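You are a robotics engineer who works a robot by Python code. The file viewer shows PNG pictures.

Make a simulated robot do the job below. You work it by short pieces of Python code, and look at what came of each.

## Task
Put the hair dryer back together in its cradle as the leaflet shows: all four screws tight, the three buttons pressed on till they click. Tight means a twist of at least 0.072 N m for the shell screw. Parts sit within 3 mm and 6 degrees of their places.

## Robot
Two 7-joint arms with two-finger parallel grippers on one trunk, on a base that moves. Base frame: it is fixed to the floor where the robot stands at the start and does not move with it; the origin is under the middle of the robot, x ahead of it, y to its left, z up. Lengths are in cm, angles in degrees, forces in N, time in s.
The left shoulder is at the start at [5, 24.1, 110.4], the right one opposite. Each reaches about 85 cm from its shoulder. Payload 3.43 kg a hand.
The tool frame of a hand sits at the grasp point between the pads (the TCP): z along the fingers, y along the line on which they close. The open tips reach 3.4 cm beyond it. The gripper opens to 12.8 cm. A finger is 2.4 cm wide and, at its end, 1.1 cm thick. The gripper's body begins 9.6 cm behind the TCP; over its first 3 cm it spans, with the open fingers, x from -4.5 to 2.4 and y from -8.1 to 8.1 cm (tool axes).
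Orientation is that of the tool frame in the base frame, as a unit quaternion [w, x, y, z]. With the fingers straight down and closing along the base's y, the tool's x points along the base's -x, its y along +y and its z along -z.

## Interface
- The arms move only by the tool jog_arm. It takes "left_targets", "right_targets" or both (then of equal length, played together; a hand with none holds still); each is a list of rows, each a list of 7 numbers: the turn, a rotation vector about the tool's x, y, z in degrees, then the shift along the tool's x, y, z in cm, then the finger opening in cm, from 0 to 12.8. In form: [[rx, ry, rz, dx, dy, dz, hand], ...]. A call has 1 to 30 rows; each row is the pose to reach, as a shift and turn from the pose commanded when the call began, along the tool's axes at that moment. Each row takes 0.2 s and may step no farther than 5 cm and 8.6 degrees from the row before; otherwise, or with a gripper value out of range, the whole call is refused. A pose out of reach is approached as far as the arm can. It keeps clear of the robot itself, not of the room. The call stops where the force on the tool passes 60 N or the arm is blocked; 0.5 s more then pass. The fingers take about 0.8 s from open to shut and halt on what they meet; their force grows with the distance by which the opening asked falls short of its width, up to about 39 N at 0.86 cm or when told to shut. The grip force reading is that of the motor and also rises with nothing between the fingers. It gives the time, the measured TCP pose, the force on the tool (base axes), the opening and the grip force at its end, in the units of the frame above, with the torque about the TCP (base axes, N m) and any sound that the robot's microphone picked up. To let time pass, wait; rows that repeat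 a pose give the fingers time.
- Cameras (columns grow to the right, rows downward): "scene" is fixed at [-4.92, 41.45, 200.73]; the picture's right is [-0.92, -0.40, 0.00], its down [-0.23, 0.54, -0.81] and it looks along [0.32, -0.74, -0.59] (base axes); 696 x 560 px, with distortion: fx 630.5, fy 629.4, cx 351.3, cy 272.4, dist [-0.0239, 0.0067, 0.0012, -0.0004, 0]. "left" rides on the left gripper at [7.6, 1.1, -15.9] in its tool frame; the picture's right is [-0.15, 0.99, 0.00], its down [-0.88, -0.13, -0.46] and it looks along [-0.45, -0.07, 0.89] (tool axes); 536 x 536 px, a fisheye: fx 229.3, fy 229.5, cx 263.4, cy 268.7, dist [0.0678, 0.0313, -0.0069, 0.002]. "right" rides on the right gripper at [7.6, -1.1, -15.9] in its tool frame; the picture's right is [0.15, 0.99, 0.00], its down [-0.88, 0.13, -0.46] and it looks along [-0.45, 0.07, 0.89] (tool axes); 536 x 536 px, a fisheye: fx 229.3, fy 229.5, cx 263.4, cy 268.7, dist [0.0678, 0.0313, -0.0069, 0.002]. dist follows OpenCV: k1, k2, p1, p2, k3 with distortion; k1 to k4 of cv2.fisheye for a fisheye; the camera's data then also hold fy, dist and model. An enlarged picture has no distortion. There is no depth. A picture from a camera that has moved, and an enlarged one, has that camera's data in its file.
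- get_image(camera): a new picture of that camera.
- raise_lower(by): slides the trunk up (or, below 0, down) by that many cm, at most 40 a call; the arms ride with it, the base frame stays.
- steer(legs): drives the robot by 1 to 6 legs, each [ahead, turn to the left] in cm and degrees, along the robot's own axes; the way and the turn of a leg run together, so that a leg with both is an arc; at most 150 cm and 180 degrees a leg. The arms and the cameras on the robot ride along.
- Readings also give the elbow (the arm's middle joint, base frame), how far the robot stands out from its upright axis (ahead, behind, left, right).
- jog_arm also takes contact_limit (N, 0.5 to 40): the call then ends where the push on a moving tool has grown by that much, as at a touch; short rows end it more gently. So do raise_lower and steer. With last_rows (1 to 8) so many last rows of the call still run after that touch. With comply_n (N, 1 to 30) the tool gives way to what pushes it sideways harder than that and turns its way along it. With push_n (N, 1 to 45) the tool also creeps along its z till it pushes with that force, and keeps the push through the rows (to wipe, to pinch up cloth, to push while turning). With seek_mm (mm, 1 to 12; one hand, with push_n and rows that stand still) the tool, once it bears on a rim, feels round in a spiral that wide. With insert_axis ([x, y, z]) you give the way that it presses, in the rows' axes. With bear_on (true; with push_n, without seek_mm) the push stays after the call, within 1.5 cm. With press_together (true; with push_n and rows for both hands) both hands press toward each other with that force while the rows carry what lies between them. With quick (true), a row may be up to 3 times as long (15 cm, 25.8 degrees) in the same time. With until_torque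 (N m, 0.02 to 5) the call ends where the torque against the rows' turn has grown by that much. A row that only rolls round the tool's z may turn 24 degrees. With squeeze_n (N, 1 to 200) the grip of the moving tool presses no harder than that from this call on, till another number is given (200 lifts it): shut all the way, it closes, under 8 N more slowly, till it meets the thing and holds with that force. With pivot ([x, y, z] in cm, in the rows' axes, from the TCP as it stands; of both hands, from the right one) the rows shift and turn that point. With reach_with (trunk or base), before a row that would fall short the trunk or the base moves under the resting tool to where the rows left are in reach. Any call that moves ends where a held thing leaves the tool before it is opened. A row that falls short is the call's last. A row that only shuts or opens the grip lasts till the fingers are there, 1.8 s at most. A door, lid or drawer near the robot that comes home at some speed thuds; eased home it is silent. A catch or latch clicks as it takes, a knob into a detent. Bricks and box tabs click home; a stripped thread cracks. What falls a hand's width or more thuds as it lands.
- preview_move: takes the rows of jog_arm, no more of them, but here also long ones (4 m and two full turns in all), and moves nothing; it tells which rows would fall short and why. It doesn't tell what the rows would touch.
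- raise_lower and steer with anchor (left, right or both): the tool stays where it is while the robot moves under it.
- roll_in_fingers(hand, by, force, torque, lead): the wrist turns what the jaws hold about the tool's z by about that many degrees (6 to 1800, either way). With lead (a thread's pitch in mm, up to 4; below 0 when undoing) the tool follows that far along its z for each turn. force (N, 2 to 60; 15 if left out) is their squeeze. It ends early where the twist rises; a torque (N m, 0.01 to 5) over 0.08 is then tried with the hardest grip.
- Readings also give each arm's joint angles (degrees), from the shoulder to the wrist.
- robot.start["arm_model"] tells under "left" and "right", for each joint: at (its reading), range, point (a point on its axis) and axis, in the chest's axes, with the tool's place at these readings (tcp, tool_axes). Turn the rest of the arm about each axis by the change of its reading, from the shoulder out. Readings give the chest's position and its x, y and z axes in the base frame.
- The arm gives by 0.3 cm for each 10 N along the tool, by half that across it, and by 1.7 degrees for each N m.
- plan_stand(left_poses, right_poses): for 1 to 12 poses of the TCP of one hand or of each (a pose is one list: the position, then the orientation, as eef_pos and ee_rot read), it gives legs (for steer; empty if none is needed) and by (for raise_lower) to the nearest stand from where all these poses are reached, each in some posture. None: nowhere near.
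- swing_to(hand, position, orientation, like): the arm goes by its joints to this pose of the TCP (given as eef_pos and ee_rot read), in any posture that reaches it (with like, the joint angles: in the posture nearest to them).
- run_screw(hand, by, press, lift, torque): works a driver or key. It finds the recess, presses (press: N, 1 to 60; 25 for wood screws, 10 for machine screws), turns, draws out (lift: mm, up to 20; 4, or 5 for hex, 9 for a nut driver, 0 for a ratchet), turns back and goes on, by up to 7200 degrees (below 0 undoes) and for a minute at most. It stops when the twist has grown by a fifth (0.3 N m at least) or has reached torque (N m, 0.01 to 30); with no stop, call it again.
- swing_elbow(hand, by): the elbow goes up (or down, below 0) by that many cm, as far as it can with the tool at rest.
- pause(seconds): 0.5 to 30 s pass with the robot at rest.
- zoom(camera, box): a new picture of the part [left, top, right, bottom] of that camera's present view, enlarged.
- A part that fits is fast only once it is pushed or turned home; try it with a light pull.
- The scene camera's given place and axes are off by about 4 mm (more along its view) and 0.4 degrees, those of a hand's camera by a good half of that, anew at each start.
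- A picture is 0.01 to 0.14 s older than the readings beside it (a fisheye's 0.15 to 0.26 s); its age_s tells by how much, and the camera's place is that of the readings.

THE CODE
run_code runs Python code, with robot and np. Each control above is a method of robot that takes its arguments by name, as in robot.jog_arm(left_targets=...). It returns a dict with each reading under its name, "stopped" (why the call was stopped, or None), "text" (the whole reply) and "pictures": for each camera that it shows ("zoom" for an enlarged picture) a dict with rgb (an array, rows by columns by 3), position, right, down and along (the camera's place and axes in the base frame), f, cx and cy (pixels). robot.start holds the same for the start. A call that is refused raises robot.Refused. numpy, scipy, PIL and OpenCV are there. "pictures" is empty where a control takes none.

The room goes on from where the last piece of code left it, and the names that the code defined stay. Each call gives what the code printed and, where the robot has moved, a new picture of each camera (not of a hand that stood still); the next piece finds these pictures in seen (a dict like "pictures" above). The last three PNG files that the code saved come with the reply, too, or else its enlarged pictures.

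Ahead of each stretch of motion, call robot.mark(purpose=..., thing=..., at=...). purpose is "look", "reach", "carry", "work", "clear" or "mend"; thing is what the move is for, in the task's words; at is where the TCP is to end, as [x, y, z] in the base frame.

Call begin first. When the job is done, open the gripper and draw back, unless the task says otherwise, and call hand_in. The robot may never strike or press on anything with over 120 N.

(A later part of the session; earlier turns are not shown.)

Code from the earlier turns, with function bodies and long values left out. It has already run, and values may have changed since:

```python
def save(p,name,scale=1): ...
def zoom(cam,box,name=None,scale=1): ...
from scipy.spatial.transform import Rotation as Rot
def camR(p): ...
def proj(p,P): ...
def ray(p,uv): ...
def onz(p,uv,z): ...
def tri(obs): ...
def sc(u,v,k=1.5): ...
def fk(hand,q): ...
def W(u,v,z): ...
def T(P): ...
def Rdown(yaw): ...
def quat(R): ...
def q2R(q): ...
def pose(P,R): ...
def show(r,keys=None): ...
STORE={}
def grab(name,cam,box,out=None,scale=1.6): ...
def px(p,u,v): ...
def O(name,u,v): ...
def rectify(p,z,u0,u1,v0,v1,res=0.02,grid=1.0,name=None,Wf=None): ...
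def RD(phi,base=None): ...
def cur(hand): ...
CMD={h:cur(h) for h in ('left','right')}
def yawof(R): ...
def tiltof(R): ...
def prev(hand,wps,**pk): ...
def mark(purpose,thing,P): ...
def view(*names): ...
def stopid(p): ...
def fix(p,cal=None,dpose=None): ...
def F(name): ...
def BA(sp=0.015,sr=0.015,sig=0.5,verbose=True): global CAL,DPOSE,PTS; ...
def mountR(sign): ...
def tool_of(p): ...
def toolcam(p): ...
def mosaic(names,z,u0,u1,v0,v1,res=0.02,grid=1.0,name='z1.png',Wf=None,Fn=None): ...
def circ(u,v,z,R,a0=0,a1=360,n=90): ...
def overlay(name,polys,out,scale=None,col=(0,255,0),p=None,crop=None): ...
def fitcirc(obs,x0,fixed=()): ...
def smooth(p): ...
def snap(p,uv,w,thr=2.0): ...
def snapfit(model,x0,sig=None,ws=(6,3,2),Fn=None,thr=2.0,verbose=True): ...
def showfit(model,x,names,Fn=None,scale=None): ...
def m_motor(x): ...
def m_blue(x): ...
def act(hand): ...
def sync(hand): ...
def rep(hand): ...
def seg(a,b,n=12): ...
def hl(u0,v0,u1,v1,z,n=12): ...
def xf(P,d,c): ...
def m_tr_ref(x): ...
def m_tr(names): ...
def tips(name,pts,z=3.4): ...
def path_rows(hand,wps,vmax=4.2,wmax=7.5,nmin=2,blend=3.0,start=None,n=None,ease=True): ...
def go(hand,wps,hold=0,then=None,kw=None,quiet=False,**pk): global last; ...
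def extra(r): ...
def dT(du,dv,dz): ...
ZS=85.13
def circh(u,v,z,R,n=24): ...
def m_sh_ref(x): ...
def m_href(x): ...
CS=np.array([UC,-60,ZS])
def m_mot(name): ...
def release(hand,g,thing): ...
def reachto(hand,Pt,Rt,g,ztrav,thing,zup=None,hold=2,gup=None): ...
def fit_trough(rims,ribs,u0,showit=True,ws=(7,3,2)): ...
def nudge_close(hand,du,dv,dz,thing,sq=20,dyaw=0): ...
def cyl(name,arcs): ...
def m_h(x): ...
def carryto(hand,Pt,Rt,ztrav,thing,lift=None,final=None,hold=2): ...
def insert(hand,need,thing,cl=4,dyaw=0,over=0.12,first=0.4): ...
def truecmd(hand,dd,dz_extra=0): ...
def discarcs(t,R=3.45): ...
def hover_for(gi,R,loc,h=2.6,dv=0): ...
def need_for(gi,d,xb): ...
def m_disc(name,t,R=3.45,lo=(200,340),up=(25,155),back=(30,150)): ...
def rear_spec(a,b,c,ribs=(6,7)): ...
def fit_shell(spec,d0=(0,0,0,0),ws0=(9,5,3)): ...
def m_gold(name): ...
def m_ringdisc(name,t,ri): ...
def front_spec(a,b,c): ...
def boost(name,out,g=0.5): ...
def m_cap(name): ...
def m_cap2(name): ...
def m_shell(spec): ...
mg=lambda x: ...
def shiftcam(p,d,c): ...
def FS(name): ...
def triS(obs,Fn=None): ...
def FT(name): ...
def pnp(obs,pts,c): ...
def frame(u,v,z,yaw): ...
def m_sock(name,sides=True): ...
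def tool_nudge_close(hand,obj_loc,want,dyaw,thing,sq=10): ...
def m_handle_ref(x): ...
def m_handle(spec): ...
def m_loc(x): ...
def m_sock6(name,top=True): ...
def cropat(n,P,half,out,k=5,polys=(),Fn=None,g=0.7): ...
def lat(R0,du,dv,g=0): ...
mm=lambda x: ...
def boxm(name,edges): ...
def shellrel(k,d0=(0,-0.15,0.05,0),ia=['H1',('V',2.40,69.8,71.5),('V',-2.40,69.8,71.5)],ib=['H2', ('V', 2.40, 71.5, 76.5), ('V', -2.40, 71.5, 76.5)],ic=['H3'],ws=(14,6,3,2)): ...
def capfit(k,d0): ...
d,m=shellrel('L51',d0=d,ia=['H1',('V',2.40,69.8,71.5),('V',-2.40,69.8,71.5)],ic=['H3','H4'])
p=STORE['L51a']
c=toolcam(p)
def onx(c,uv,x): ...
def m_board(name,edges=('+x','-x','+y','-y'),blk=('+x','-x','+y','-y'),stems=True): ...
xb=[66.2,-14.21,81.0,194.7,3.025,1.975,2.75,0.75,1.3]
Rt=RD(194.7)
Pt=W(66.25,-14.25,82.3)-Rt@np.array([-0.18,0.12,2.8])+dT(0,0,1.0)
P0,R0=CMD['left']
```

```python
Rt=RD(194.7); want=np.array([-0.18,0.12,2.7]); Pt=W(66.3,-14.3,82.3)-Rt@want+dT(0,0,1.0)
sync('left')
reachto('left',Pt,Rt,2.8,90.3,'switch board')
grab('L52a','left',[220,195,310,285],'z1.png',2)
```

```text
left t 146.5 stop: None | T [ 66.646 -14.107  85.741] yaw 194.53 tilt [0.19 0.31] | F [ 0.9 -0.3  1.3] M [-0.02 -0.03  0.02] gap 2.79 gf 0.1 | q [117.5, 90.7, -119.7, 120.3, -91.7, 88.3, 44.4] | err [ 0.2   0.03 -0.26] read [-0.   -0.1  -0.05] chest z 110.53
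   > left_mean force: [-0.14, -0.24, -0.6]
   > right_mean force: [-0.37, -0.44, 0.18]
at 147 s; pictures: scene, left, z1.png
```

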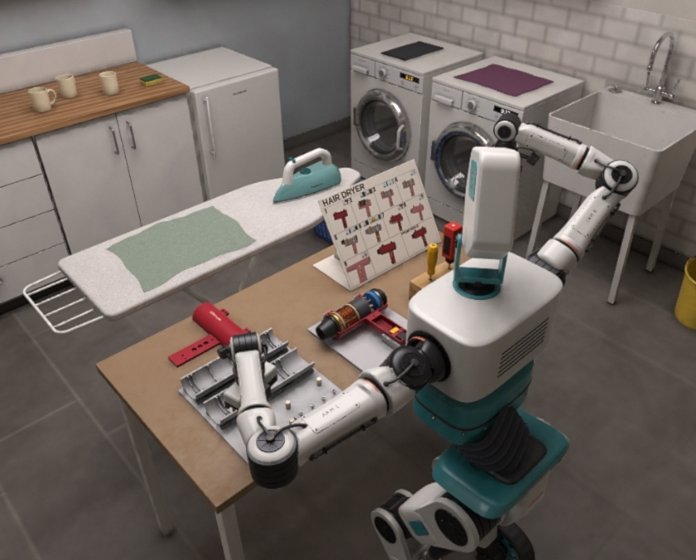

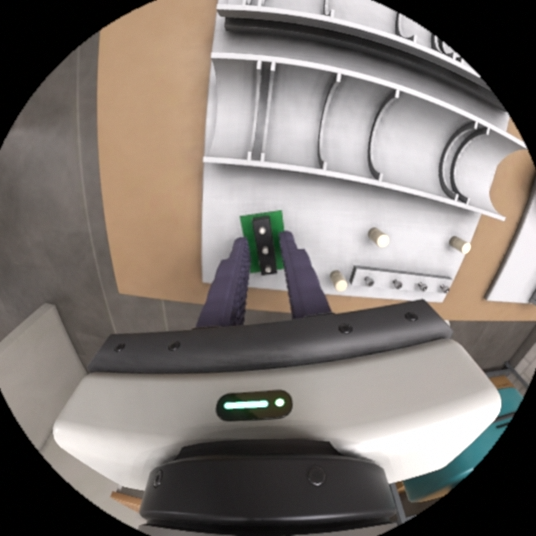

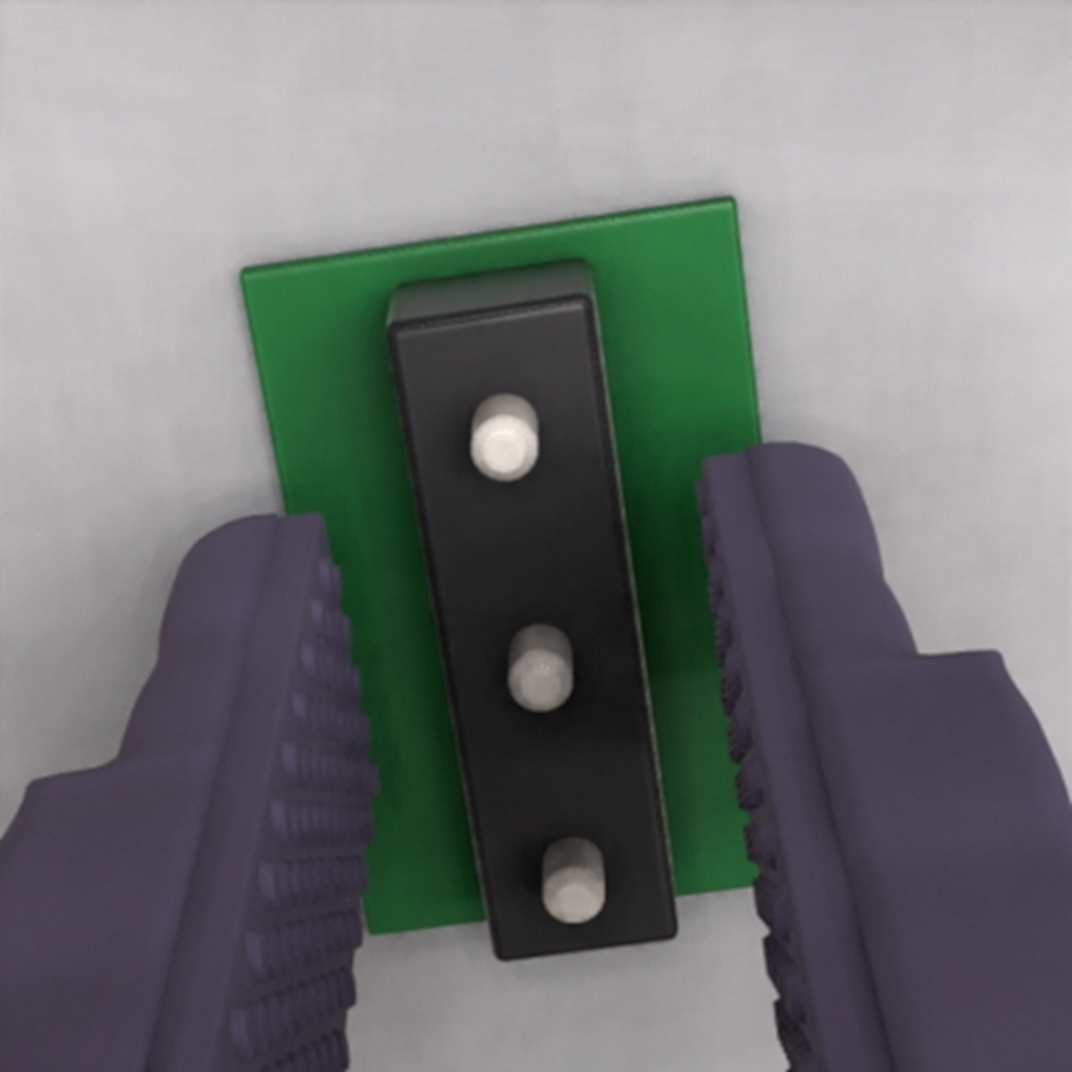

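```python
EB=['-x',('+','x',-1.7,-0.95),('+','x',0.95,1.45),('+','y',-2.85,-1.1),('-','y',-2.85,-1.1)]
mb_=m_board('L52a',edges=EB,blk=['+x','+y','-y'])
xb=snapfit(mb_,[66.3,-14.3,81.0,194.7,3.025,1.975,2.75,0.75,1.3],sig=[.3,.3,.01,2,.05,.05,.05,.05,.05],ws=(14,8,3,2))
P,R=tool_of(STORE['L52a']); loc=R.T@(W(*xb[:3])-P); print('loc board top',loc,'dyaw',xb[3]-yawof(R))
f=frame(*xb[:4]); overlay('L52a',[Q for _,Q in mb_(xb)]+[f(s*1.9,0,1.95)[None] for s in (-1,0,1)],'z1.png',scale=2)
grab('S52cr','scene',[305,280,420,375],'z2.png',1.6)
```

```text
fit [ 66.265 -14.339  81.    194.483   3.068   2.006   2.741   0.795   1.406] | per edge (n,mean,sd): 12/-0.0/0.1 12/-0.0/0.0 12/0.0/0.0 12/0.1/0.1 12/0.0/0.1 12/0.0/0.1 8/-0.1/0.2 11/-0.2/0.1
loc board top [-0.448  0.15   4.738] dyaw -0.04757519938931409
at 147 s; pictures: z1.png, z2.png
```

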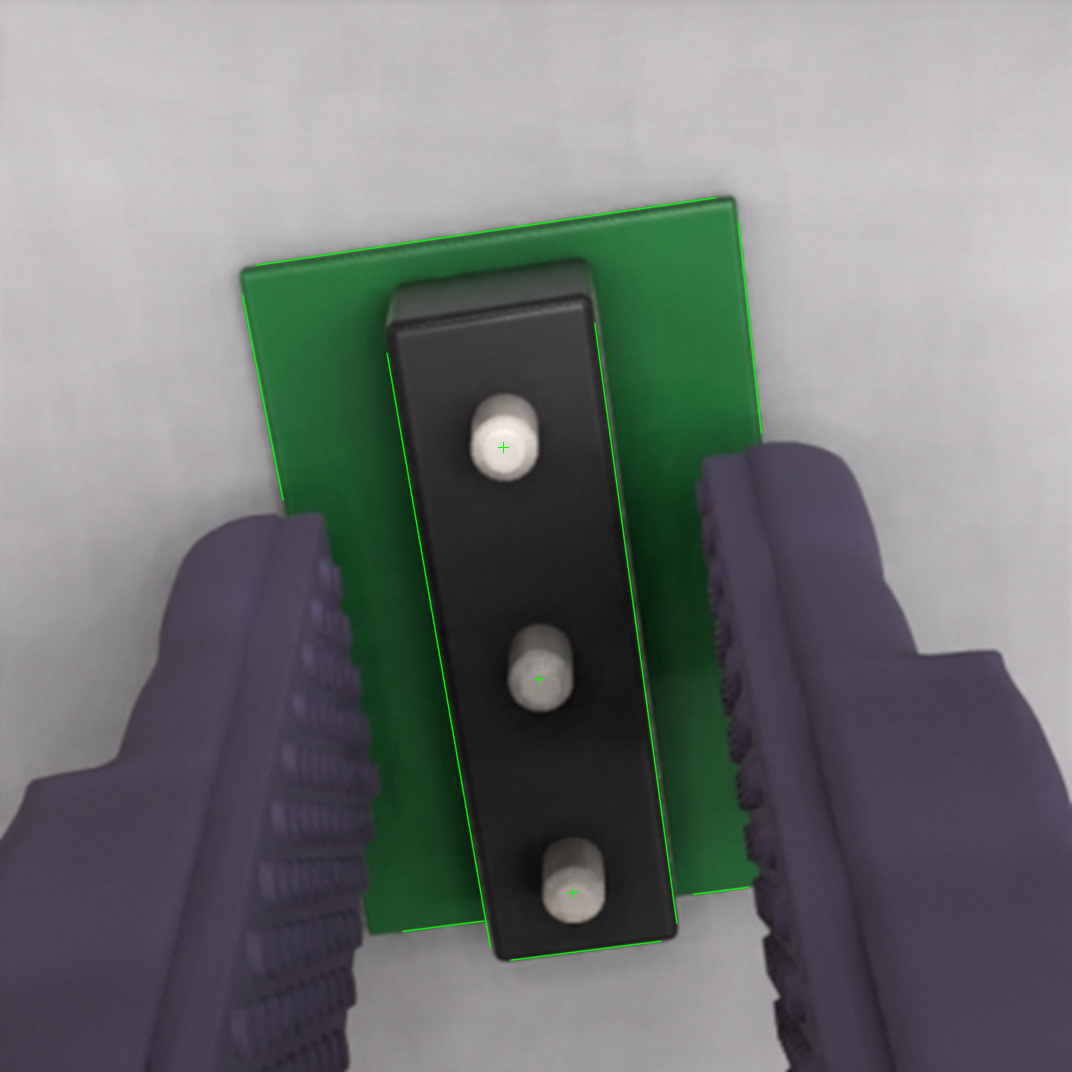

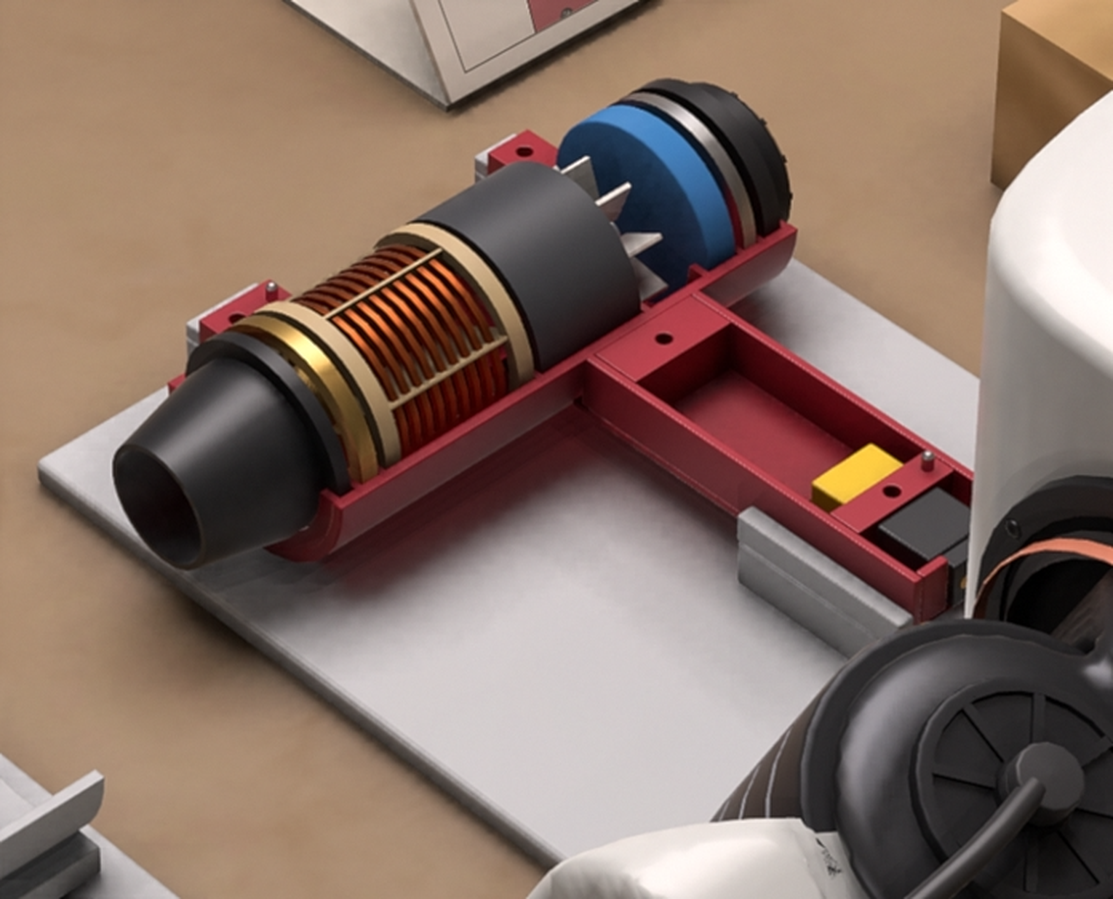

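```python
tool_nudge_close('left',loc,[-0.18,0.12,3.8],0.0,'switch board',sq=18)
grab('L53a','left',[220,195,310,285],None,2)
def board_in(name,x0,edges,blk,sig=[.3,.3,.01,2,.001,.001,.001,.001,.001],ws=(14,8,3,2),extra=[]):
    mb_=m_board(name,edges=edges,blk=blk); x=snapfit(mb_,x0,sig=sig,ws=ws)
    P,R=tool_of(STORE[name]); l=R.T@(W(*x[:3])-P); print('loc',l,'dyaw',x[3]-yawof(R))
    f=frame(*x[:4]); overlay(name,[Q for _,Q in mb_(x)]+extra,'z1.png',scale=2); return x,l
EB=['-x',('+','y',-2.85,-1.5),('-','y',-2.85,-1.5)]
xb2,loc=board_in('L53a',xb,EB,['+x',('+','y',-2.6,-1.3),('-','y',-2.6,-1.3)],sig=[.3,.3,.1,2,.001,.001,.001,.001,.001])
```

```text
left t 148.9 stop: None | T [ 66.338 -14.138  85.123] yaw 194.71 tilt [0.1  0.26] | F [-0.3 -0.1 -0.2] M [ 0.01 -0.01  0.03] gap 1.52 gf 19.3 | q [116.6, 91.2, -120.1, 120.8, -92.5, 87.3, 44.6] | err [-0.06  0.06  0.32] read [-0.05 -0.07 -0.2 ] chest z 110.53
   > left_mean force: [-0.18, -0.05, 0.02]
   > right_mean force: [-0.22, 0.19, 0.12]
fit [ 66.273 -14.28   81.144 194.632   3.068   2.006   2.741   0.795   1.406] | per edge (n,mean,sd): 12/0.0/0.1 12/0.0/0.1 12/0.0/0.0 11/0.0/0.1 12/-0.1/0.1 12/-0.1/0.2
loc [-0.111  0.137  3.978] dyaw -0.08142924788117512
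at 149 s; pictures: scene, left, z1.png
```

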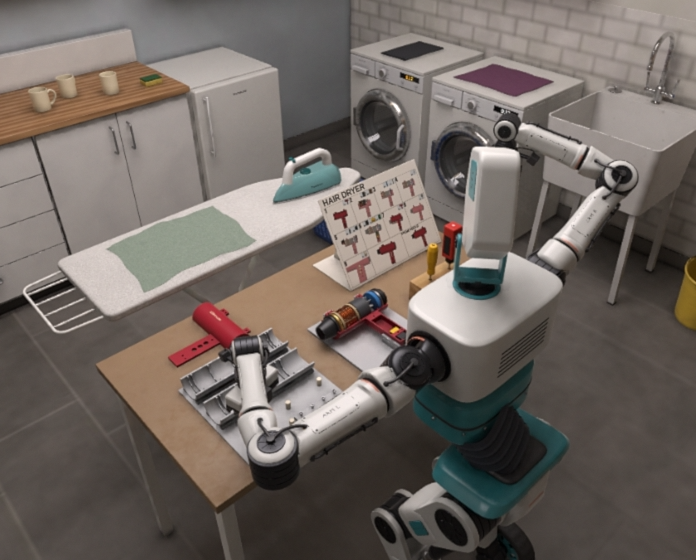

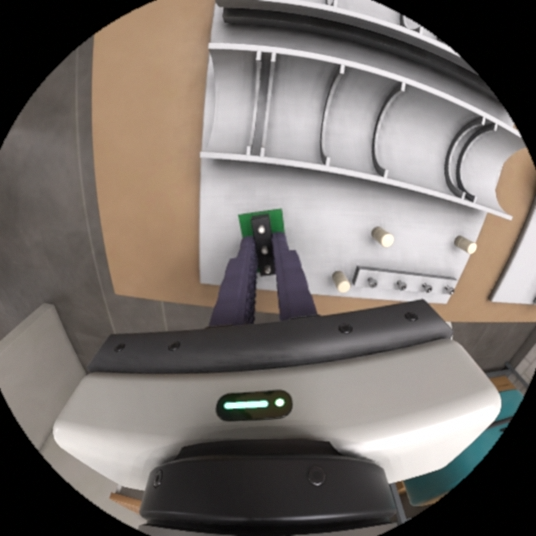

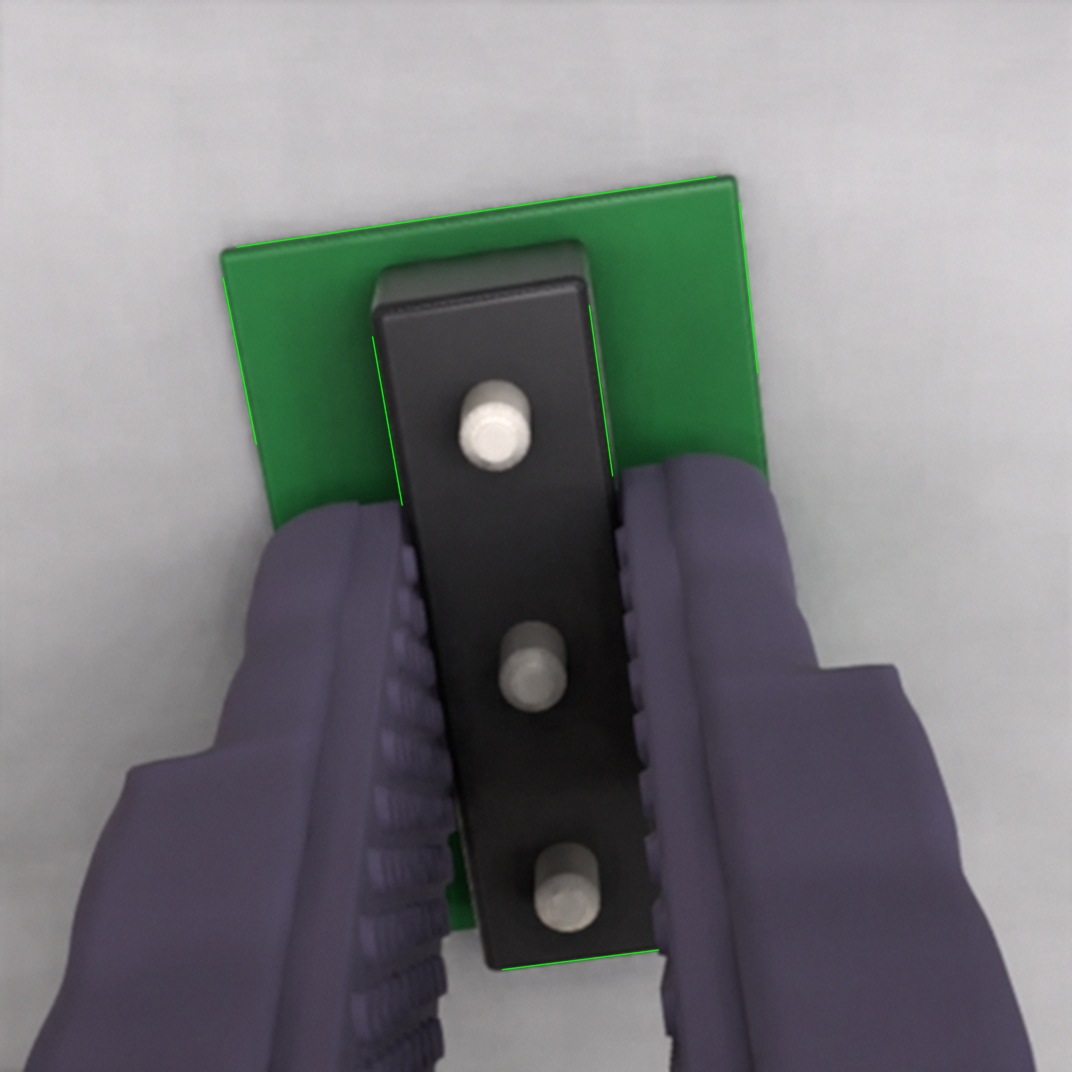

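```python
Rt=RD(180.1); Pt=W(72.1,-62.27,85.85)-Rt@loc; print(T(Pt))
sync('left')
carryto('left',Pt,Rt,91.8,'switch board',lift=1.0)
k='L54'; grab(k+'a','left',[220,195,310,285],'z1.png',2); grab(k+'b','left',[190,90,340,290],'z2.png',2);grab(k+'c','left',[140,40,380,220],'z3.png',1.6)
```

```text
[ 72.21  -62.133  89.828]
left t 152.8 stop: None | T [ 72.176 -62.022  89.804] yaw 179.93 tilt [ 0.16 -0.23] | F [-1.1 -0.7 -0.4] M [ 0.04 -0.02  0.  ] gap 1.52 gf 18.9 | q [107.8, 2.4, -103.9, 91.5, -72.2, 76.8, 84.9] | err [-0.03  0.11 -0.02] read [-0.16 -0.06 -0.07] chest z 110.5
   > left_mean force: [0.06, -0.54, 0.23]
   > right_mean force: [-0.28, 0.44, -0.29]
at 153 s; pictures: scene, left, z1.png, z2.png, z3.png
```

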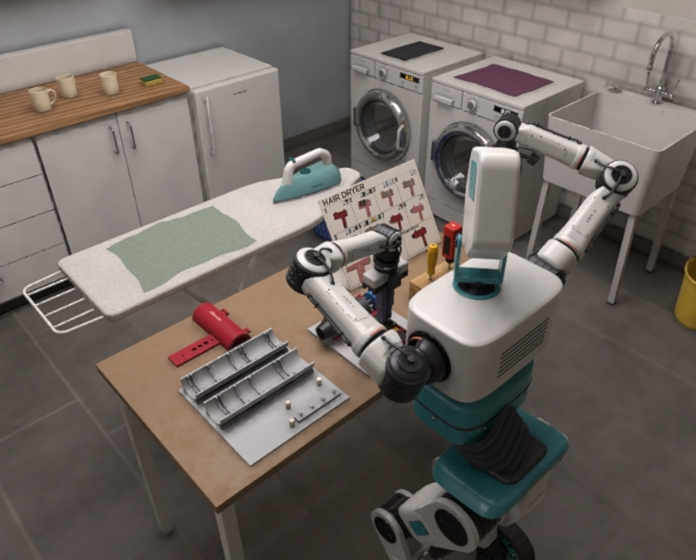

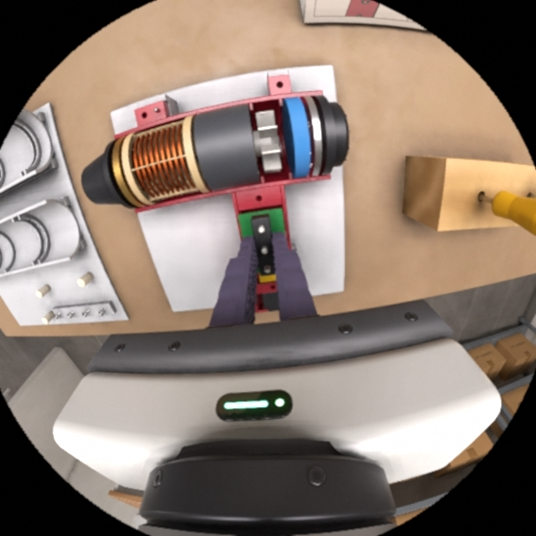

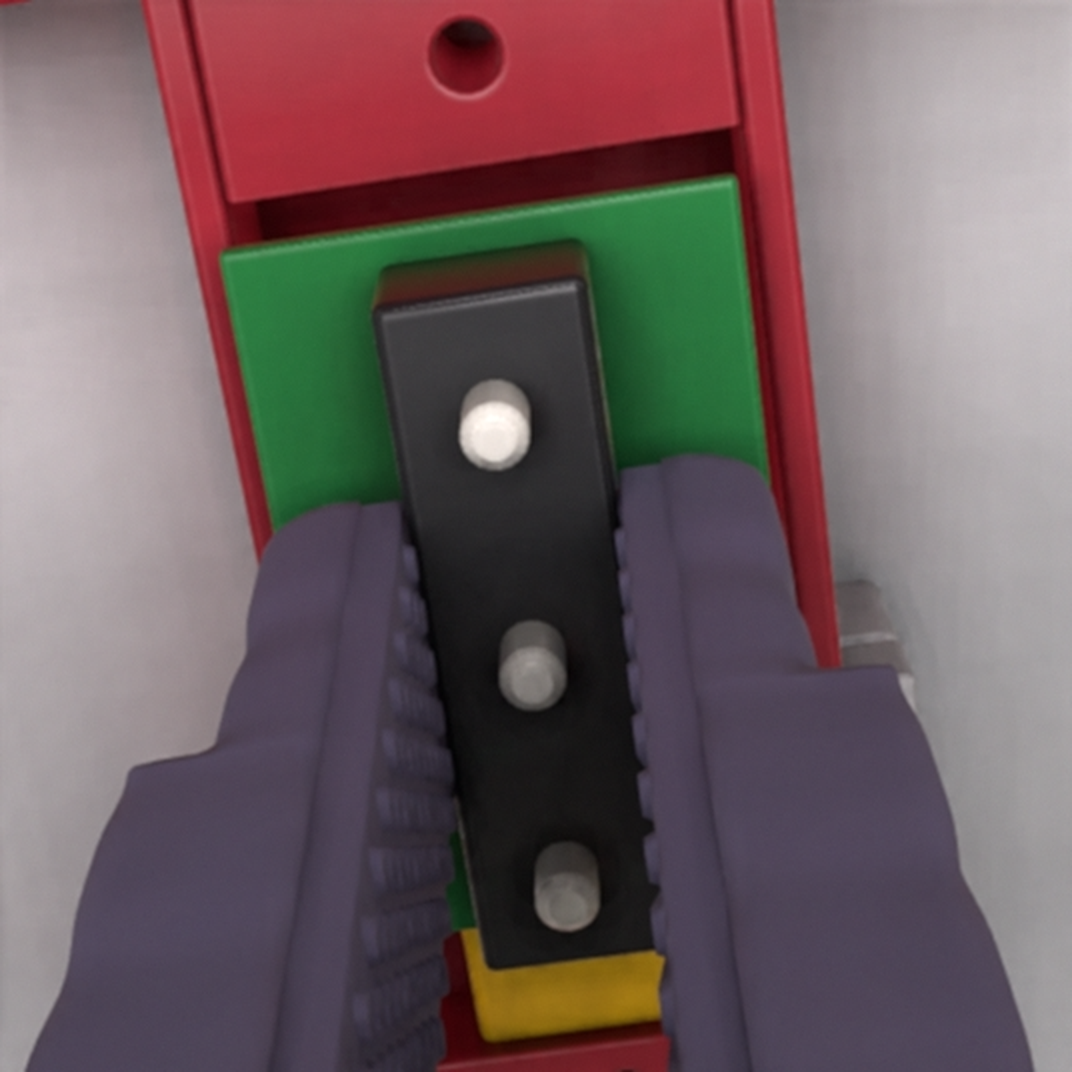

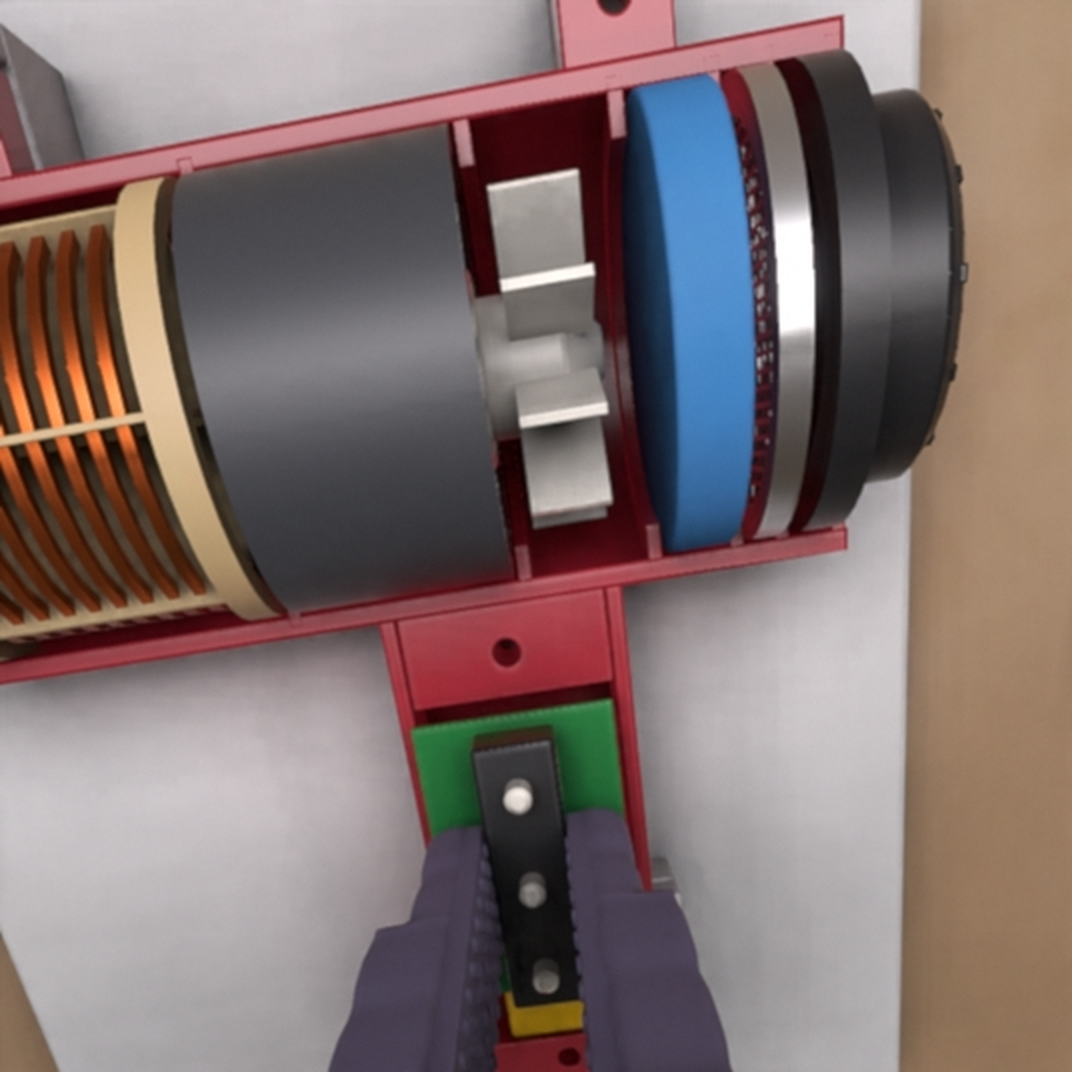

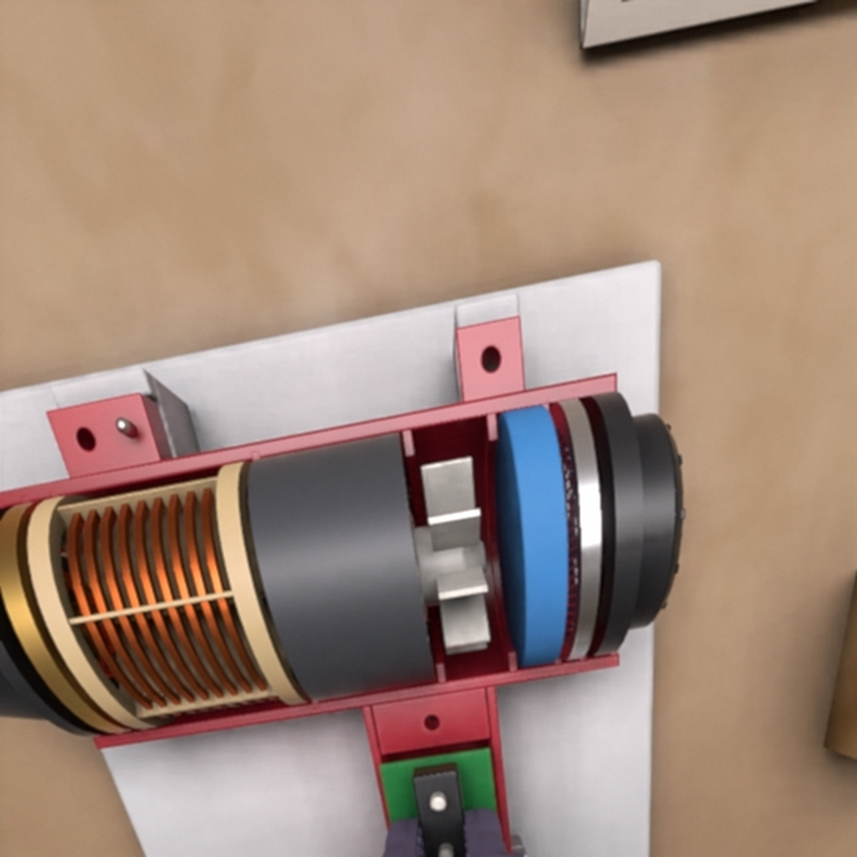

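```python
def boardfit(k,d0,new=True,ws=(12,6,3,2)):
    if new: grab(k+'a','left',[220,195,310,285],None,2); grab(k+'b','left',[190,90,340,290],None,2);grab(k+'c','left',[140,40,380,220],None,1.6)
    spec={k+'a':[('U',75.306,1.8),('V',2.40,73.0,76.5),('V',-2.40,72.0,76.5)],k+'b':['H2'],k+'c':['H3','H4']}
    m=m_handle(spec); d=snapfit(m,d0,sig=[.3,.3,.3,.3],ws=ws)
    P,R=tool_of(STORE[k+'a']); c=T(P+R@loc); x0=xb.copy(); x0[:3]=c; x0[3]=yawof(R)-0.08
    x,l=board_in(k+'a',x0,EB,['+x'],sig=[.3,.3,.001,2,.001,.001,.001,.001,.001],ws=(4,3,2),extra=[Q for n,Q in m(d) if n==k+'a'])
    rel=T(xf(W(*x[:3])[None],-d,CS)[0]); print('board rel',rel,'yaw',x[3]-d[3],'TCP rel',T(xf(P[None],-d,CS)[0]))
    return d,x,rel
d,x,rel=boardfit('L54',(0,-0.15,0.03,0),new=False)
q=shiftcam(F('L54a'),d,CS)
for p_ in [(226,203),(741,128),(186,0),(731,0),(748,180),(771,400)]: print(T(onz(q,px(STORE['L54a'],*p_),ZS)).round(3))
```

```text
fit [ 0.025 -0.19  -0.043  0.009] | per edge (n,mean,sd): 24/0.0/0.1 24/-0.1/0.1 24/0.3/0.5 12/0.0/0.1 12/-1.2/0.1 11/0.3/0.1
fit [ 72.083 -62.176  85.826 179.78    3.068   2.013   2.741   0.795   1.406] | per edge (n,mean,sd): 11/0.1/0.1 12/0.0/0.1 12/-0.1/0.0 11/-0.1/0.1
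loc [-0.103  0.139  3.978] dyaw -0.1524961076280249
board rel [ 72.058 -61.985  85.869] yaw 179.77164756020377 TCP rel [ 72.151 -61.83   89.847]
[ 75.314 -60.021  85.13 ]
[ 75.285 -64.115  85.13 ]
[ 76.871 -60.025  85.13 ]
[ 76.25  -64.146  85.13 ]
[ 74.878 -64.125  85.13 ]
[ 73.078 -64.117  85.13 ]
at 153 s; pictures: z1.png
```

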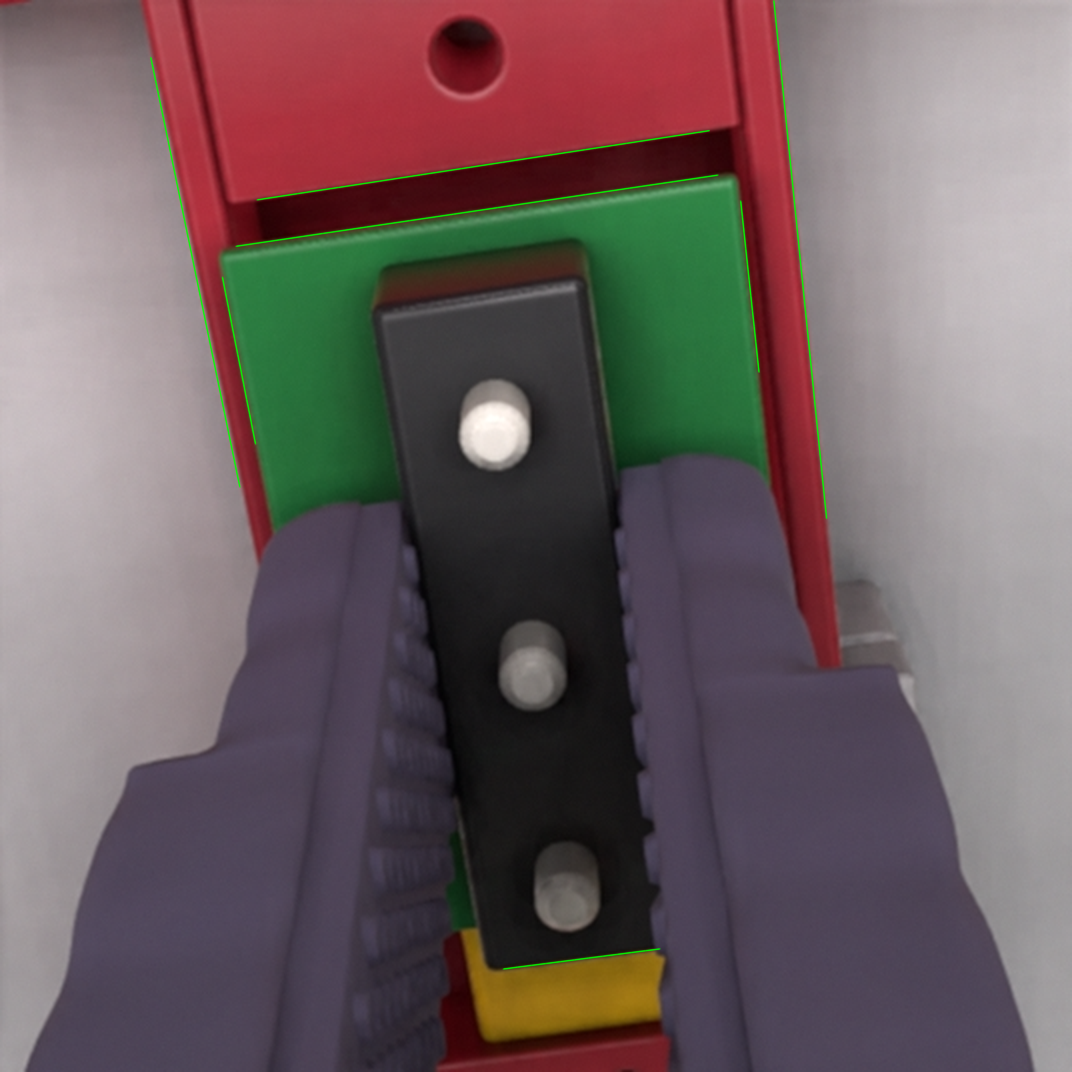

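```python
P0,R0=sync('left'); R=Rot.from_euler('z',0.2,degrees=True).as_matrix()@R0
Pt=P0+dT(0.0,-0.075,-1.3); mark('carry','switch board',Pt)
go('left',[(P0+dT(0.0,-0.075,-0.3),R,0,0.2),(Pt,R,0,0.3)],hold=2,blend=0.0,kw=dict(contact_limit=2.5))
d,x,rel=boardfit('L55',d)
```

```text
left t 154.5 stop: stopped in row 6 (left hand): the force on the tool changed by as much as was asked; the commanded pose now lies on the row's line, as far along as the tool got | T [ 72.286 -62.168  89.204] yaw 179.96 tilt [ 0.15 -0.33] | F [0.1 0.6 0.6] M [-0.02  0.01  0.  ] gap 1.52 gf 18.6 | q [107.2, 2.0, -104.3, 91.1, -72.7, 76.3, 85.0] | err [0. 0. 0.] read [-0.08 -0.02  0.1 ] chest z 110.5
   > stopped in row 6 (left hand): the force on the tool changed by as much as was asked; the commanded pose now lies on the row's line, as far along as the tool got
fit [ 0.059 -0.14  -0.006  0.027] | per edge (n,mean,sd): 24/-0.0/0.1 24/-0.1/0.1 24/0.2/0.4 12/0.0/0.1 12/-1.2/0.0 11/0.2/0.1
fit [ 72.193 -62.324  85.227 179.79    3.068   2.008   2.741   0.795   1.406] | per edge (n,mean,sd): 11/0.1/0.0 12/0.1/0.1 12/-0.1/0.0 11/-0.1/0.1
loc [-0.104  0.133  3.978] dyaw -0.17353883245522184
board rel [ 72.133 -62.18   85.232] yaw 179.76349921477888 TCP rel [ 72.226 -62.024  89.21 ]
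at 154 s; pictures: scene, left, z1.png
```

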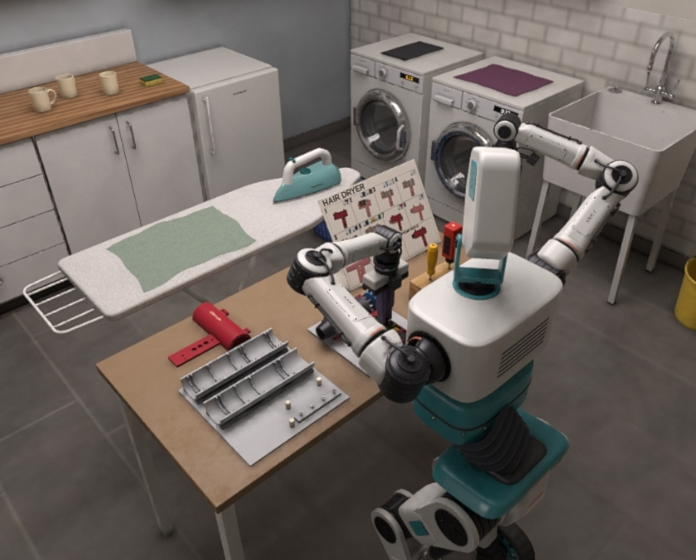

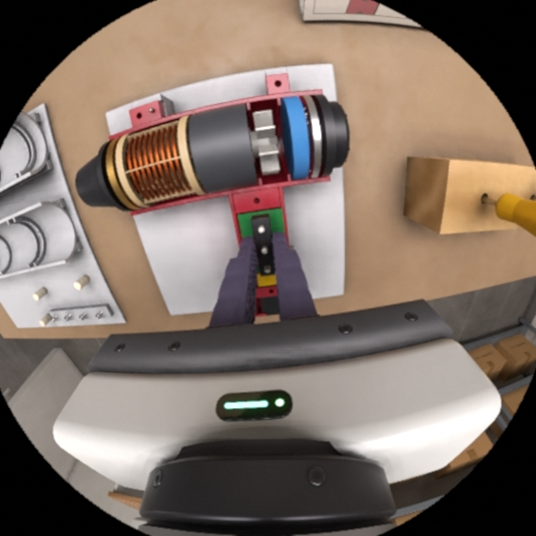

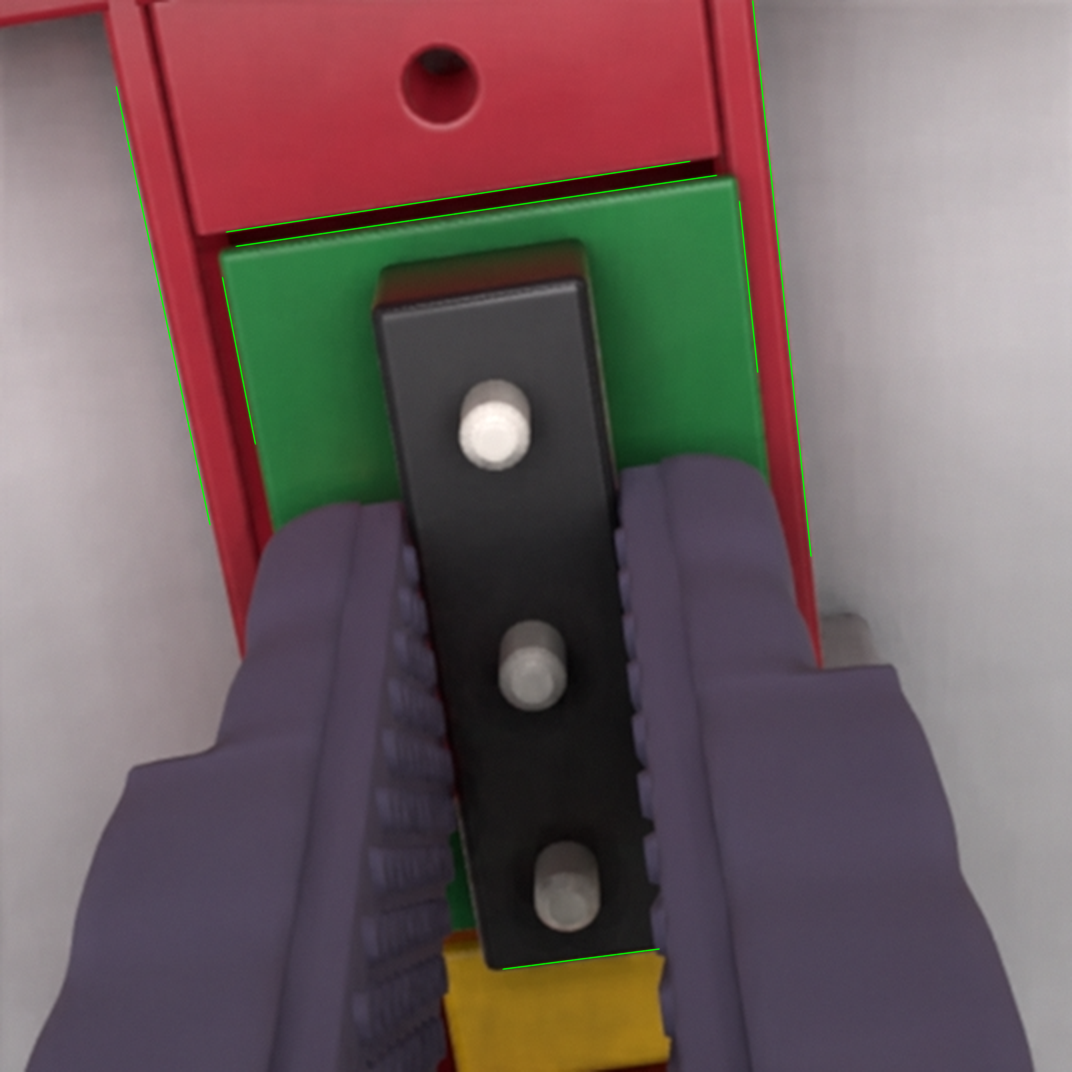

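```python
P0,R0=sync('left')
mark('carry','switch board',P0+dT(0.07,0.11,-1.9))
seq=[(0,0.03),(0,0.06),(0,0.09),(0,0.12),(0,0.13),(0.03,0.12),(0.06,0.11),(0.07,0.11),(0.08,0.11),(0.09,0.11),(0.09,0.11),(0.08,0.11)]
rows=[lat(R0,a,b) for a,b in seq]
last=robot.jog_arm(left_targets=rows,push_n=2,comply_n=3,squeeze_n=28); sync('left'); rep('left'); extra(last)
d,x,rel=boardfit('L56',d)
```

```text
left t 157.2 stop: None | T [ 72.299 -62.008  88.486] yaw 179.92 tilt [ 0.29 -0.28] | F [ 0.5 -0.1  0.3] M [-0.01  0.02 -0.04] gap 1.51 gf 23.4 | q [106.6, 2.1, -105.0, 91.3, -73.4, 75.6, 85.1] | err [0. 0. 0.] read [-0.06  0.04  0.  ] chest z 110.5
fit [ 0.039 -0.132 -0.046 -0.01 ] | per edge (n,mean,sd): 24/0.0/0.1 24/-0.1/0.1 24/0.2/0.5 12/0.0/0.2 12/-1.6/0.1 11/0.2/0.1
fit [ 72.219 -62.174  84.508 179.912   3.068   1.998   2.741   0.795   1.406] | per edge (n,mean,sd): 0 12/-0.0/0.1 12/0.1/0.2 12/-0.0/0.3
loc [-0.1    0.147  3.978] dyaw -0.0062711723727773006
board rel [ 72.18  -62.043  84.554] yaw 179.92188956566346 TCP rel [ 72.26  -61.877  88.532]
at 157 s; pictures: scene, left, z1.png
```

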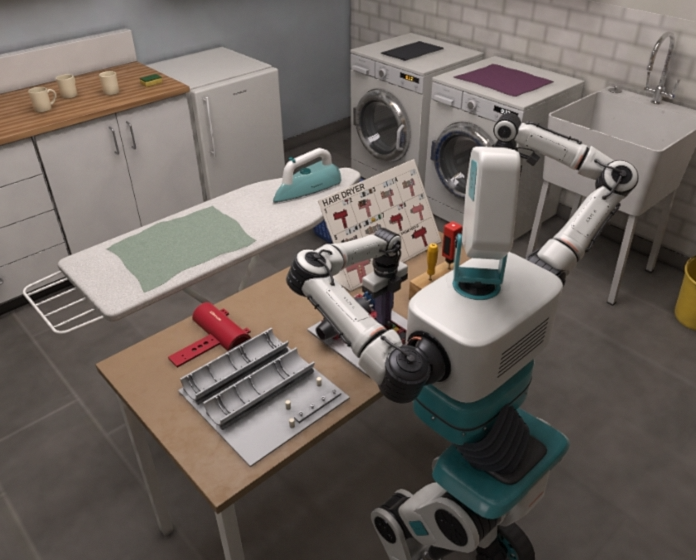

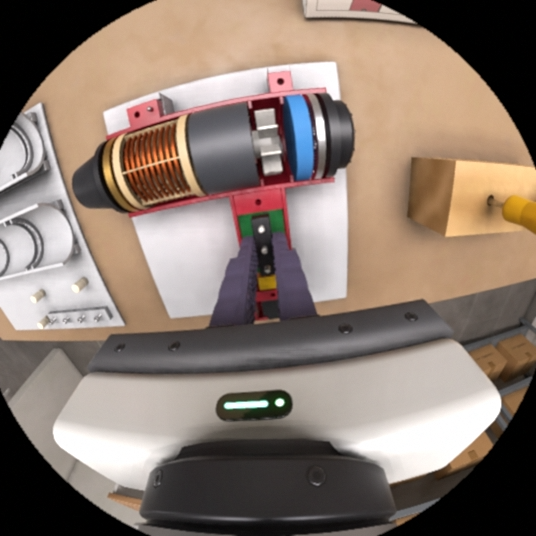

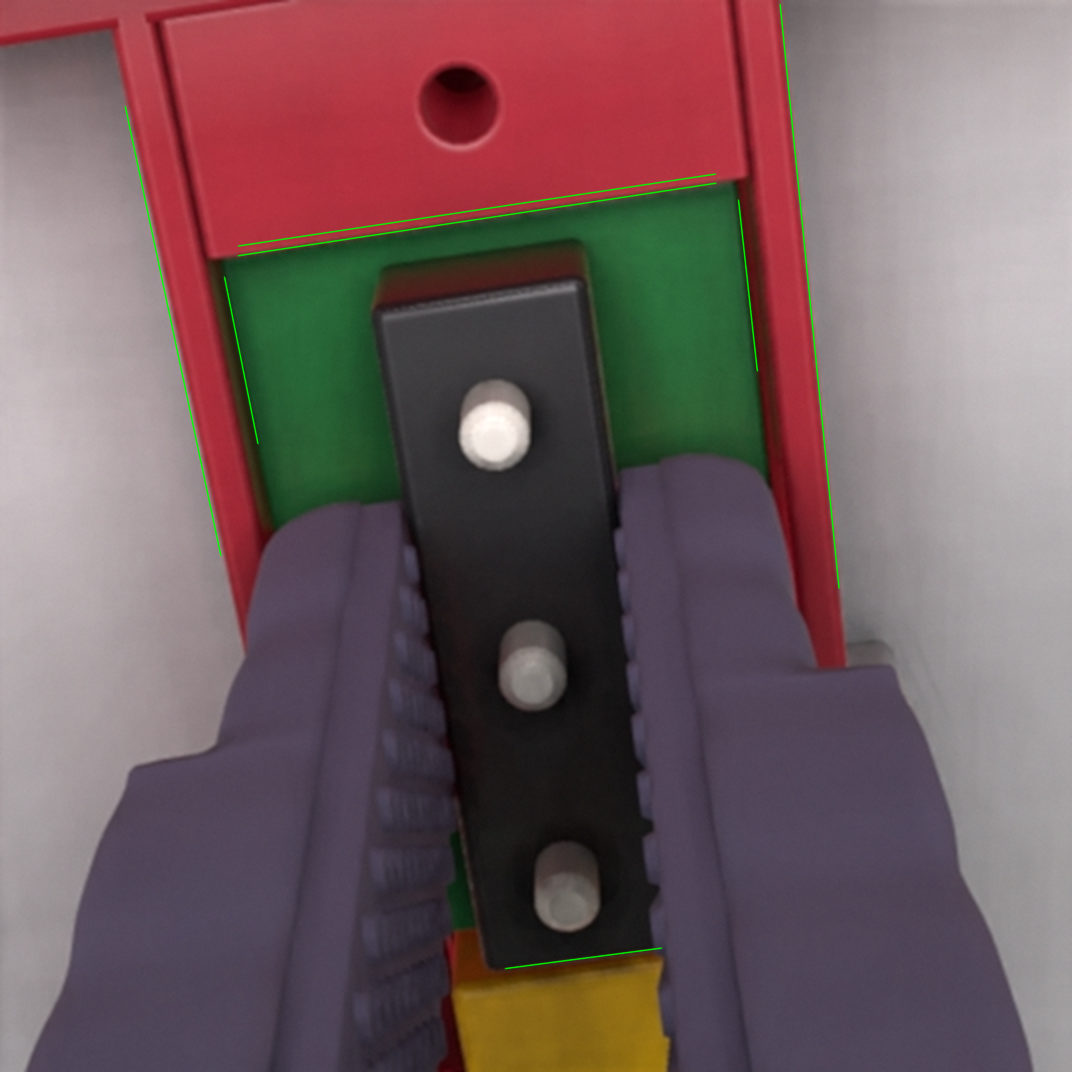

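```python
P0,R0=sync('left')
Pt=P0+dT(0.02,-0.01,-1.4); mark('carry','switch board',Pt)
go('left',[(Pt,R0,0,0.3)],hold=2,blend=0.0,kw=dict(contact_limit=3))
d,x,rel=boardfit('L57',d)
```

```text
left t 159.0 stop: stopped in row 7 (left hand): the force on the tool changed by as much as was asked; the commanded pose now lies on the row's line, as far along as the tool got | T [ 72.242 -62.022  87.54 ] yaw 179.98 tilt [ 0.11 -0.26] | F [0.9 0.5 0.9] M [ 0.03 -0.02  0.  ] gap 1.51 gf 23.3 | q [105.6, 1.9, -105.8, 91.4, -74.4, 74.6, 85.4] | err [0. 0. 0.] read [ 0.02  0.03 -0.16] chest z 110.5
   > stopped in row 7 (left hand): the force on the tool changed by as much as was asked; the commanded pose now lies on the row's line, as far along as the tool got
fit [-0.006 -0.138  0.198  0.047] | per edge (n,mean,sd): 24/0.0/0.1 24/-0.2/0.1 24/0.3/0.3 12/0.1/0.3 12/-1.4/0.1 12/0.2/0.1
fit [ 72.114 -62.176  83.562 179.746   3.068   2.001   2.741   0.795   1.406] | per edge (n,mean,sd): 0 11/-0.1/0.1 11/0.1/0.3 11/-0.0/0.3
loc [-0.136  0.136  3.978] dyaw -0.23532633818609838
board rel [ 72.118 -62.03   83.364] yaw 179.69924554207947 TCP rel [ 72.246 -61.877  87.342]
at 159 s; pictures: scene, left, z1.png
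```

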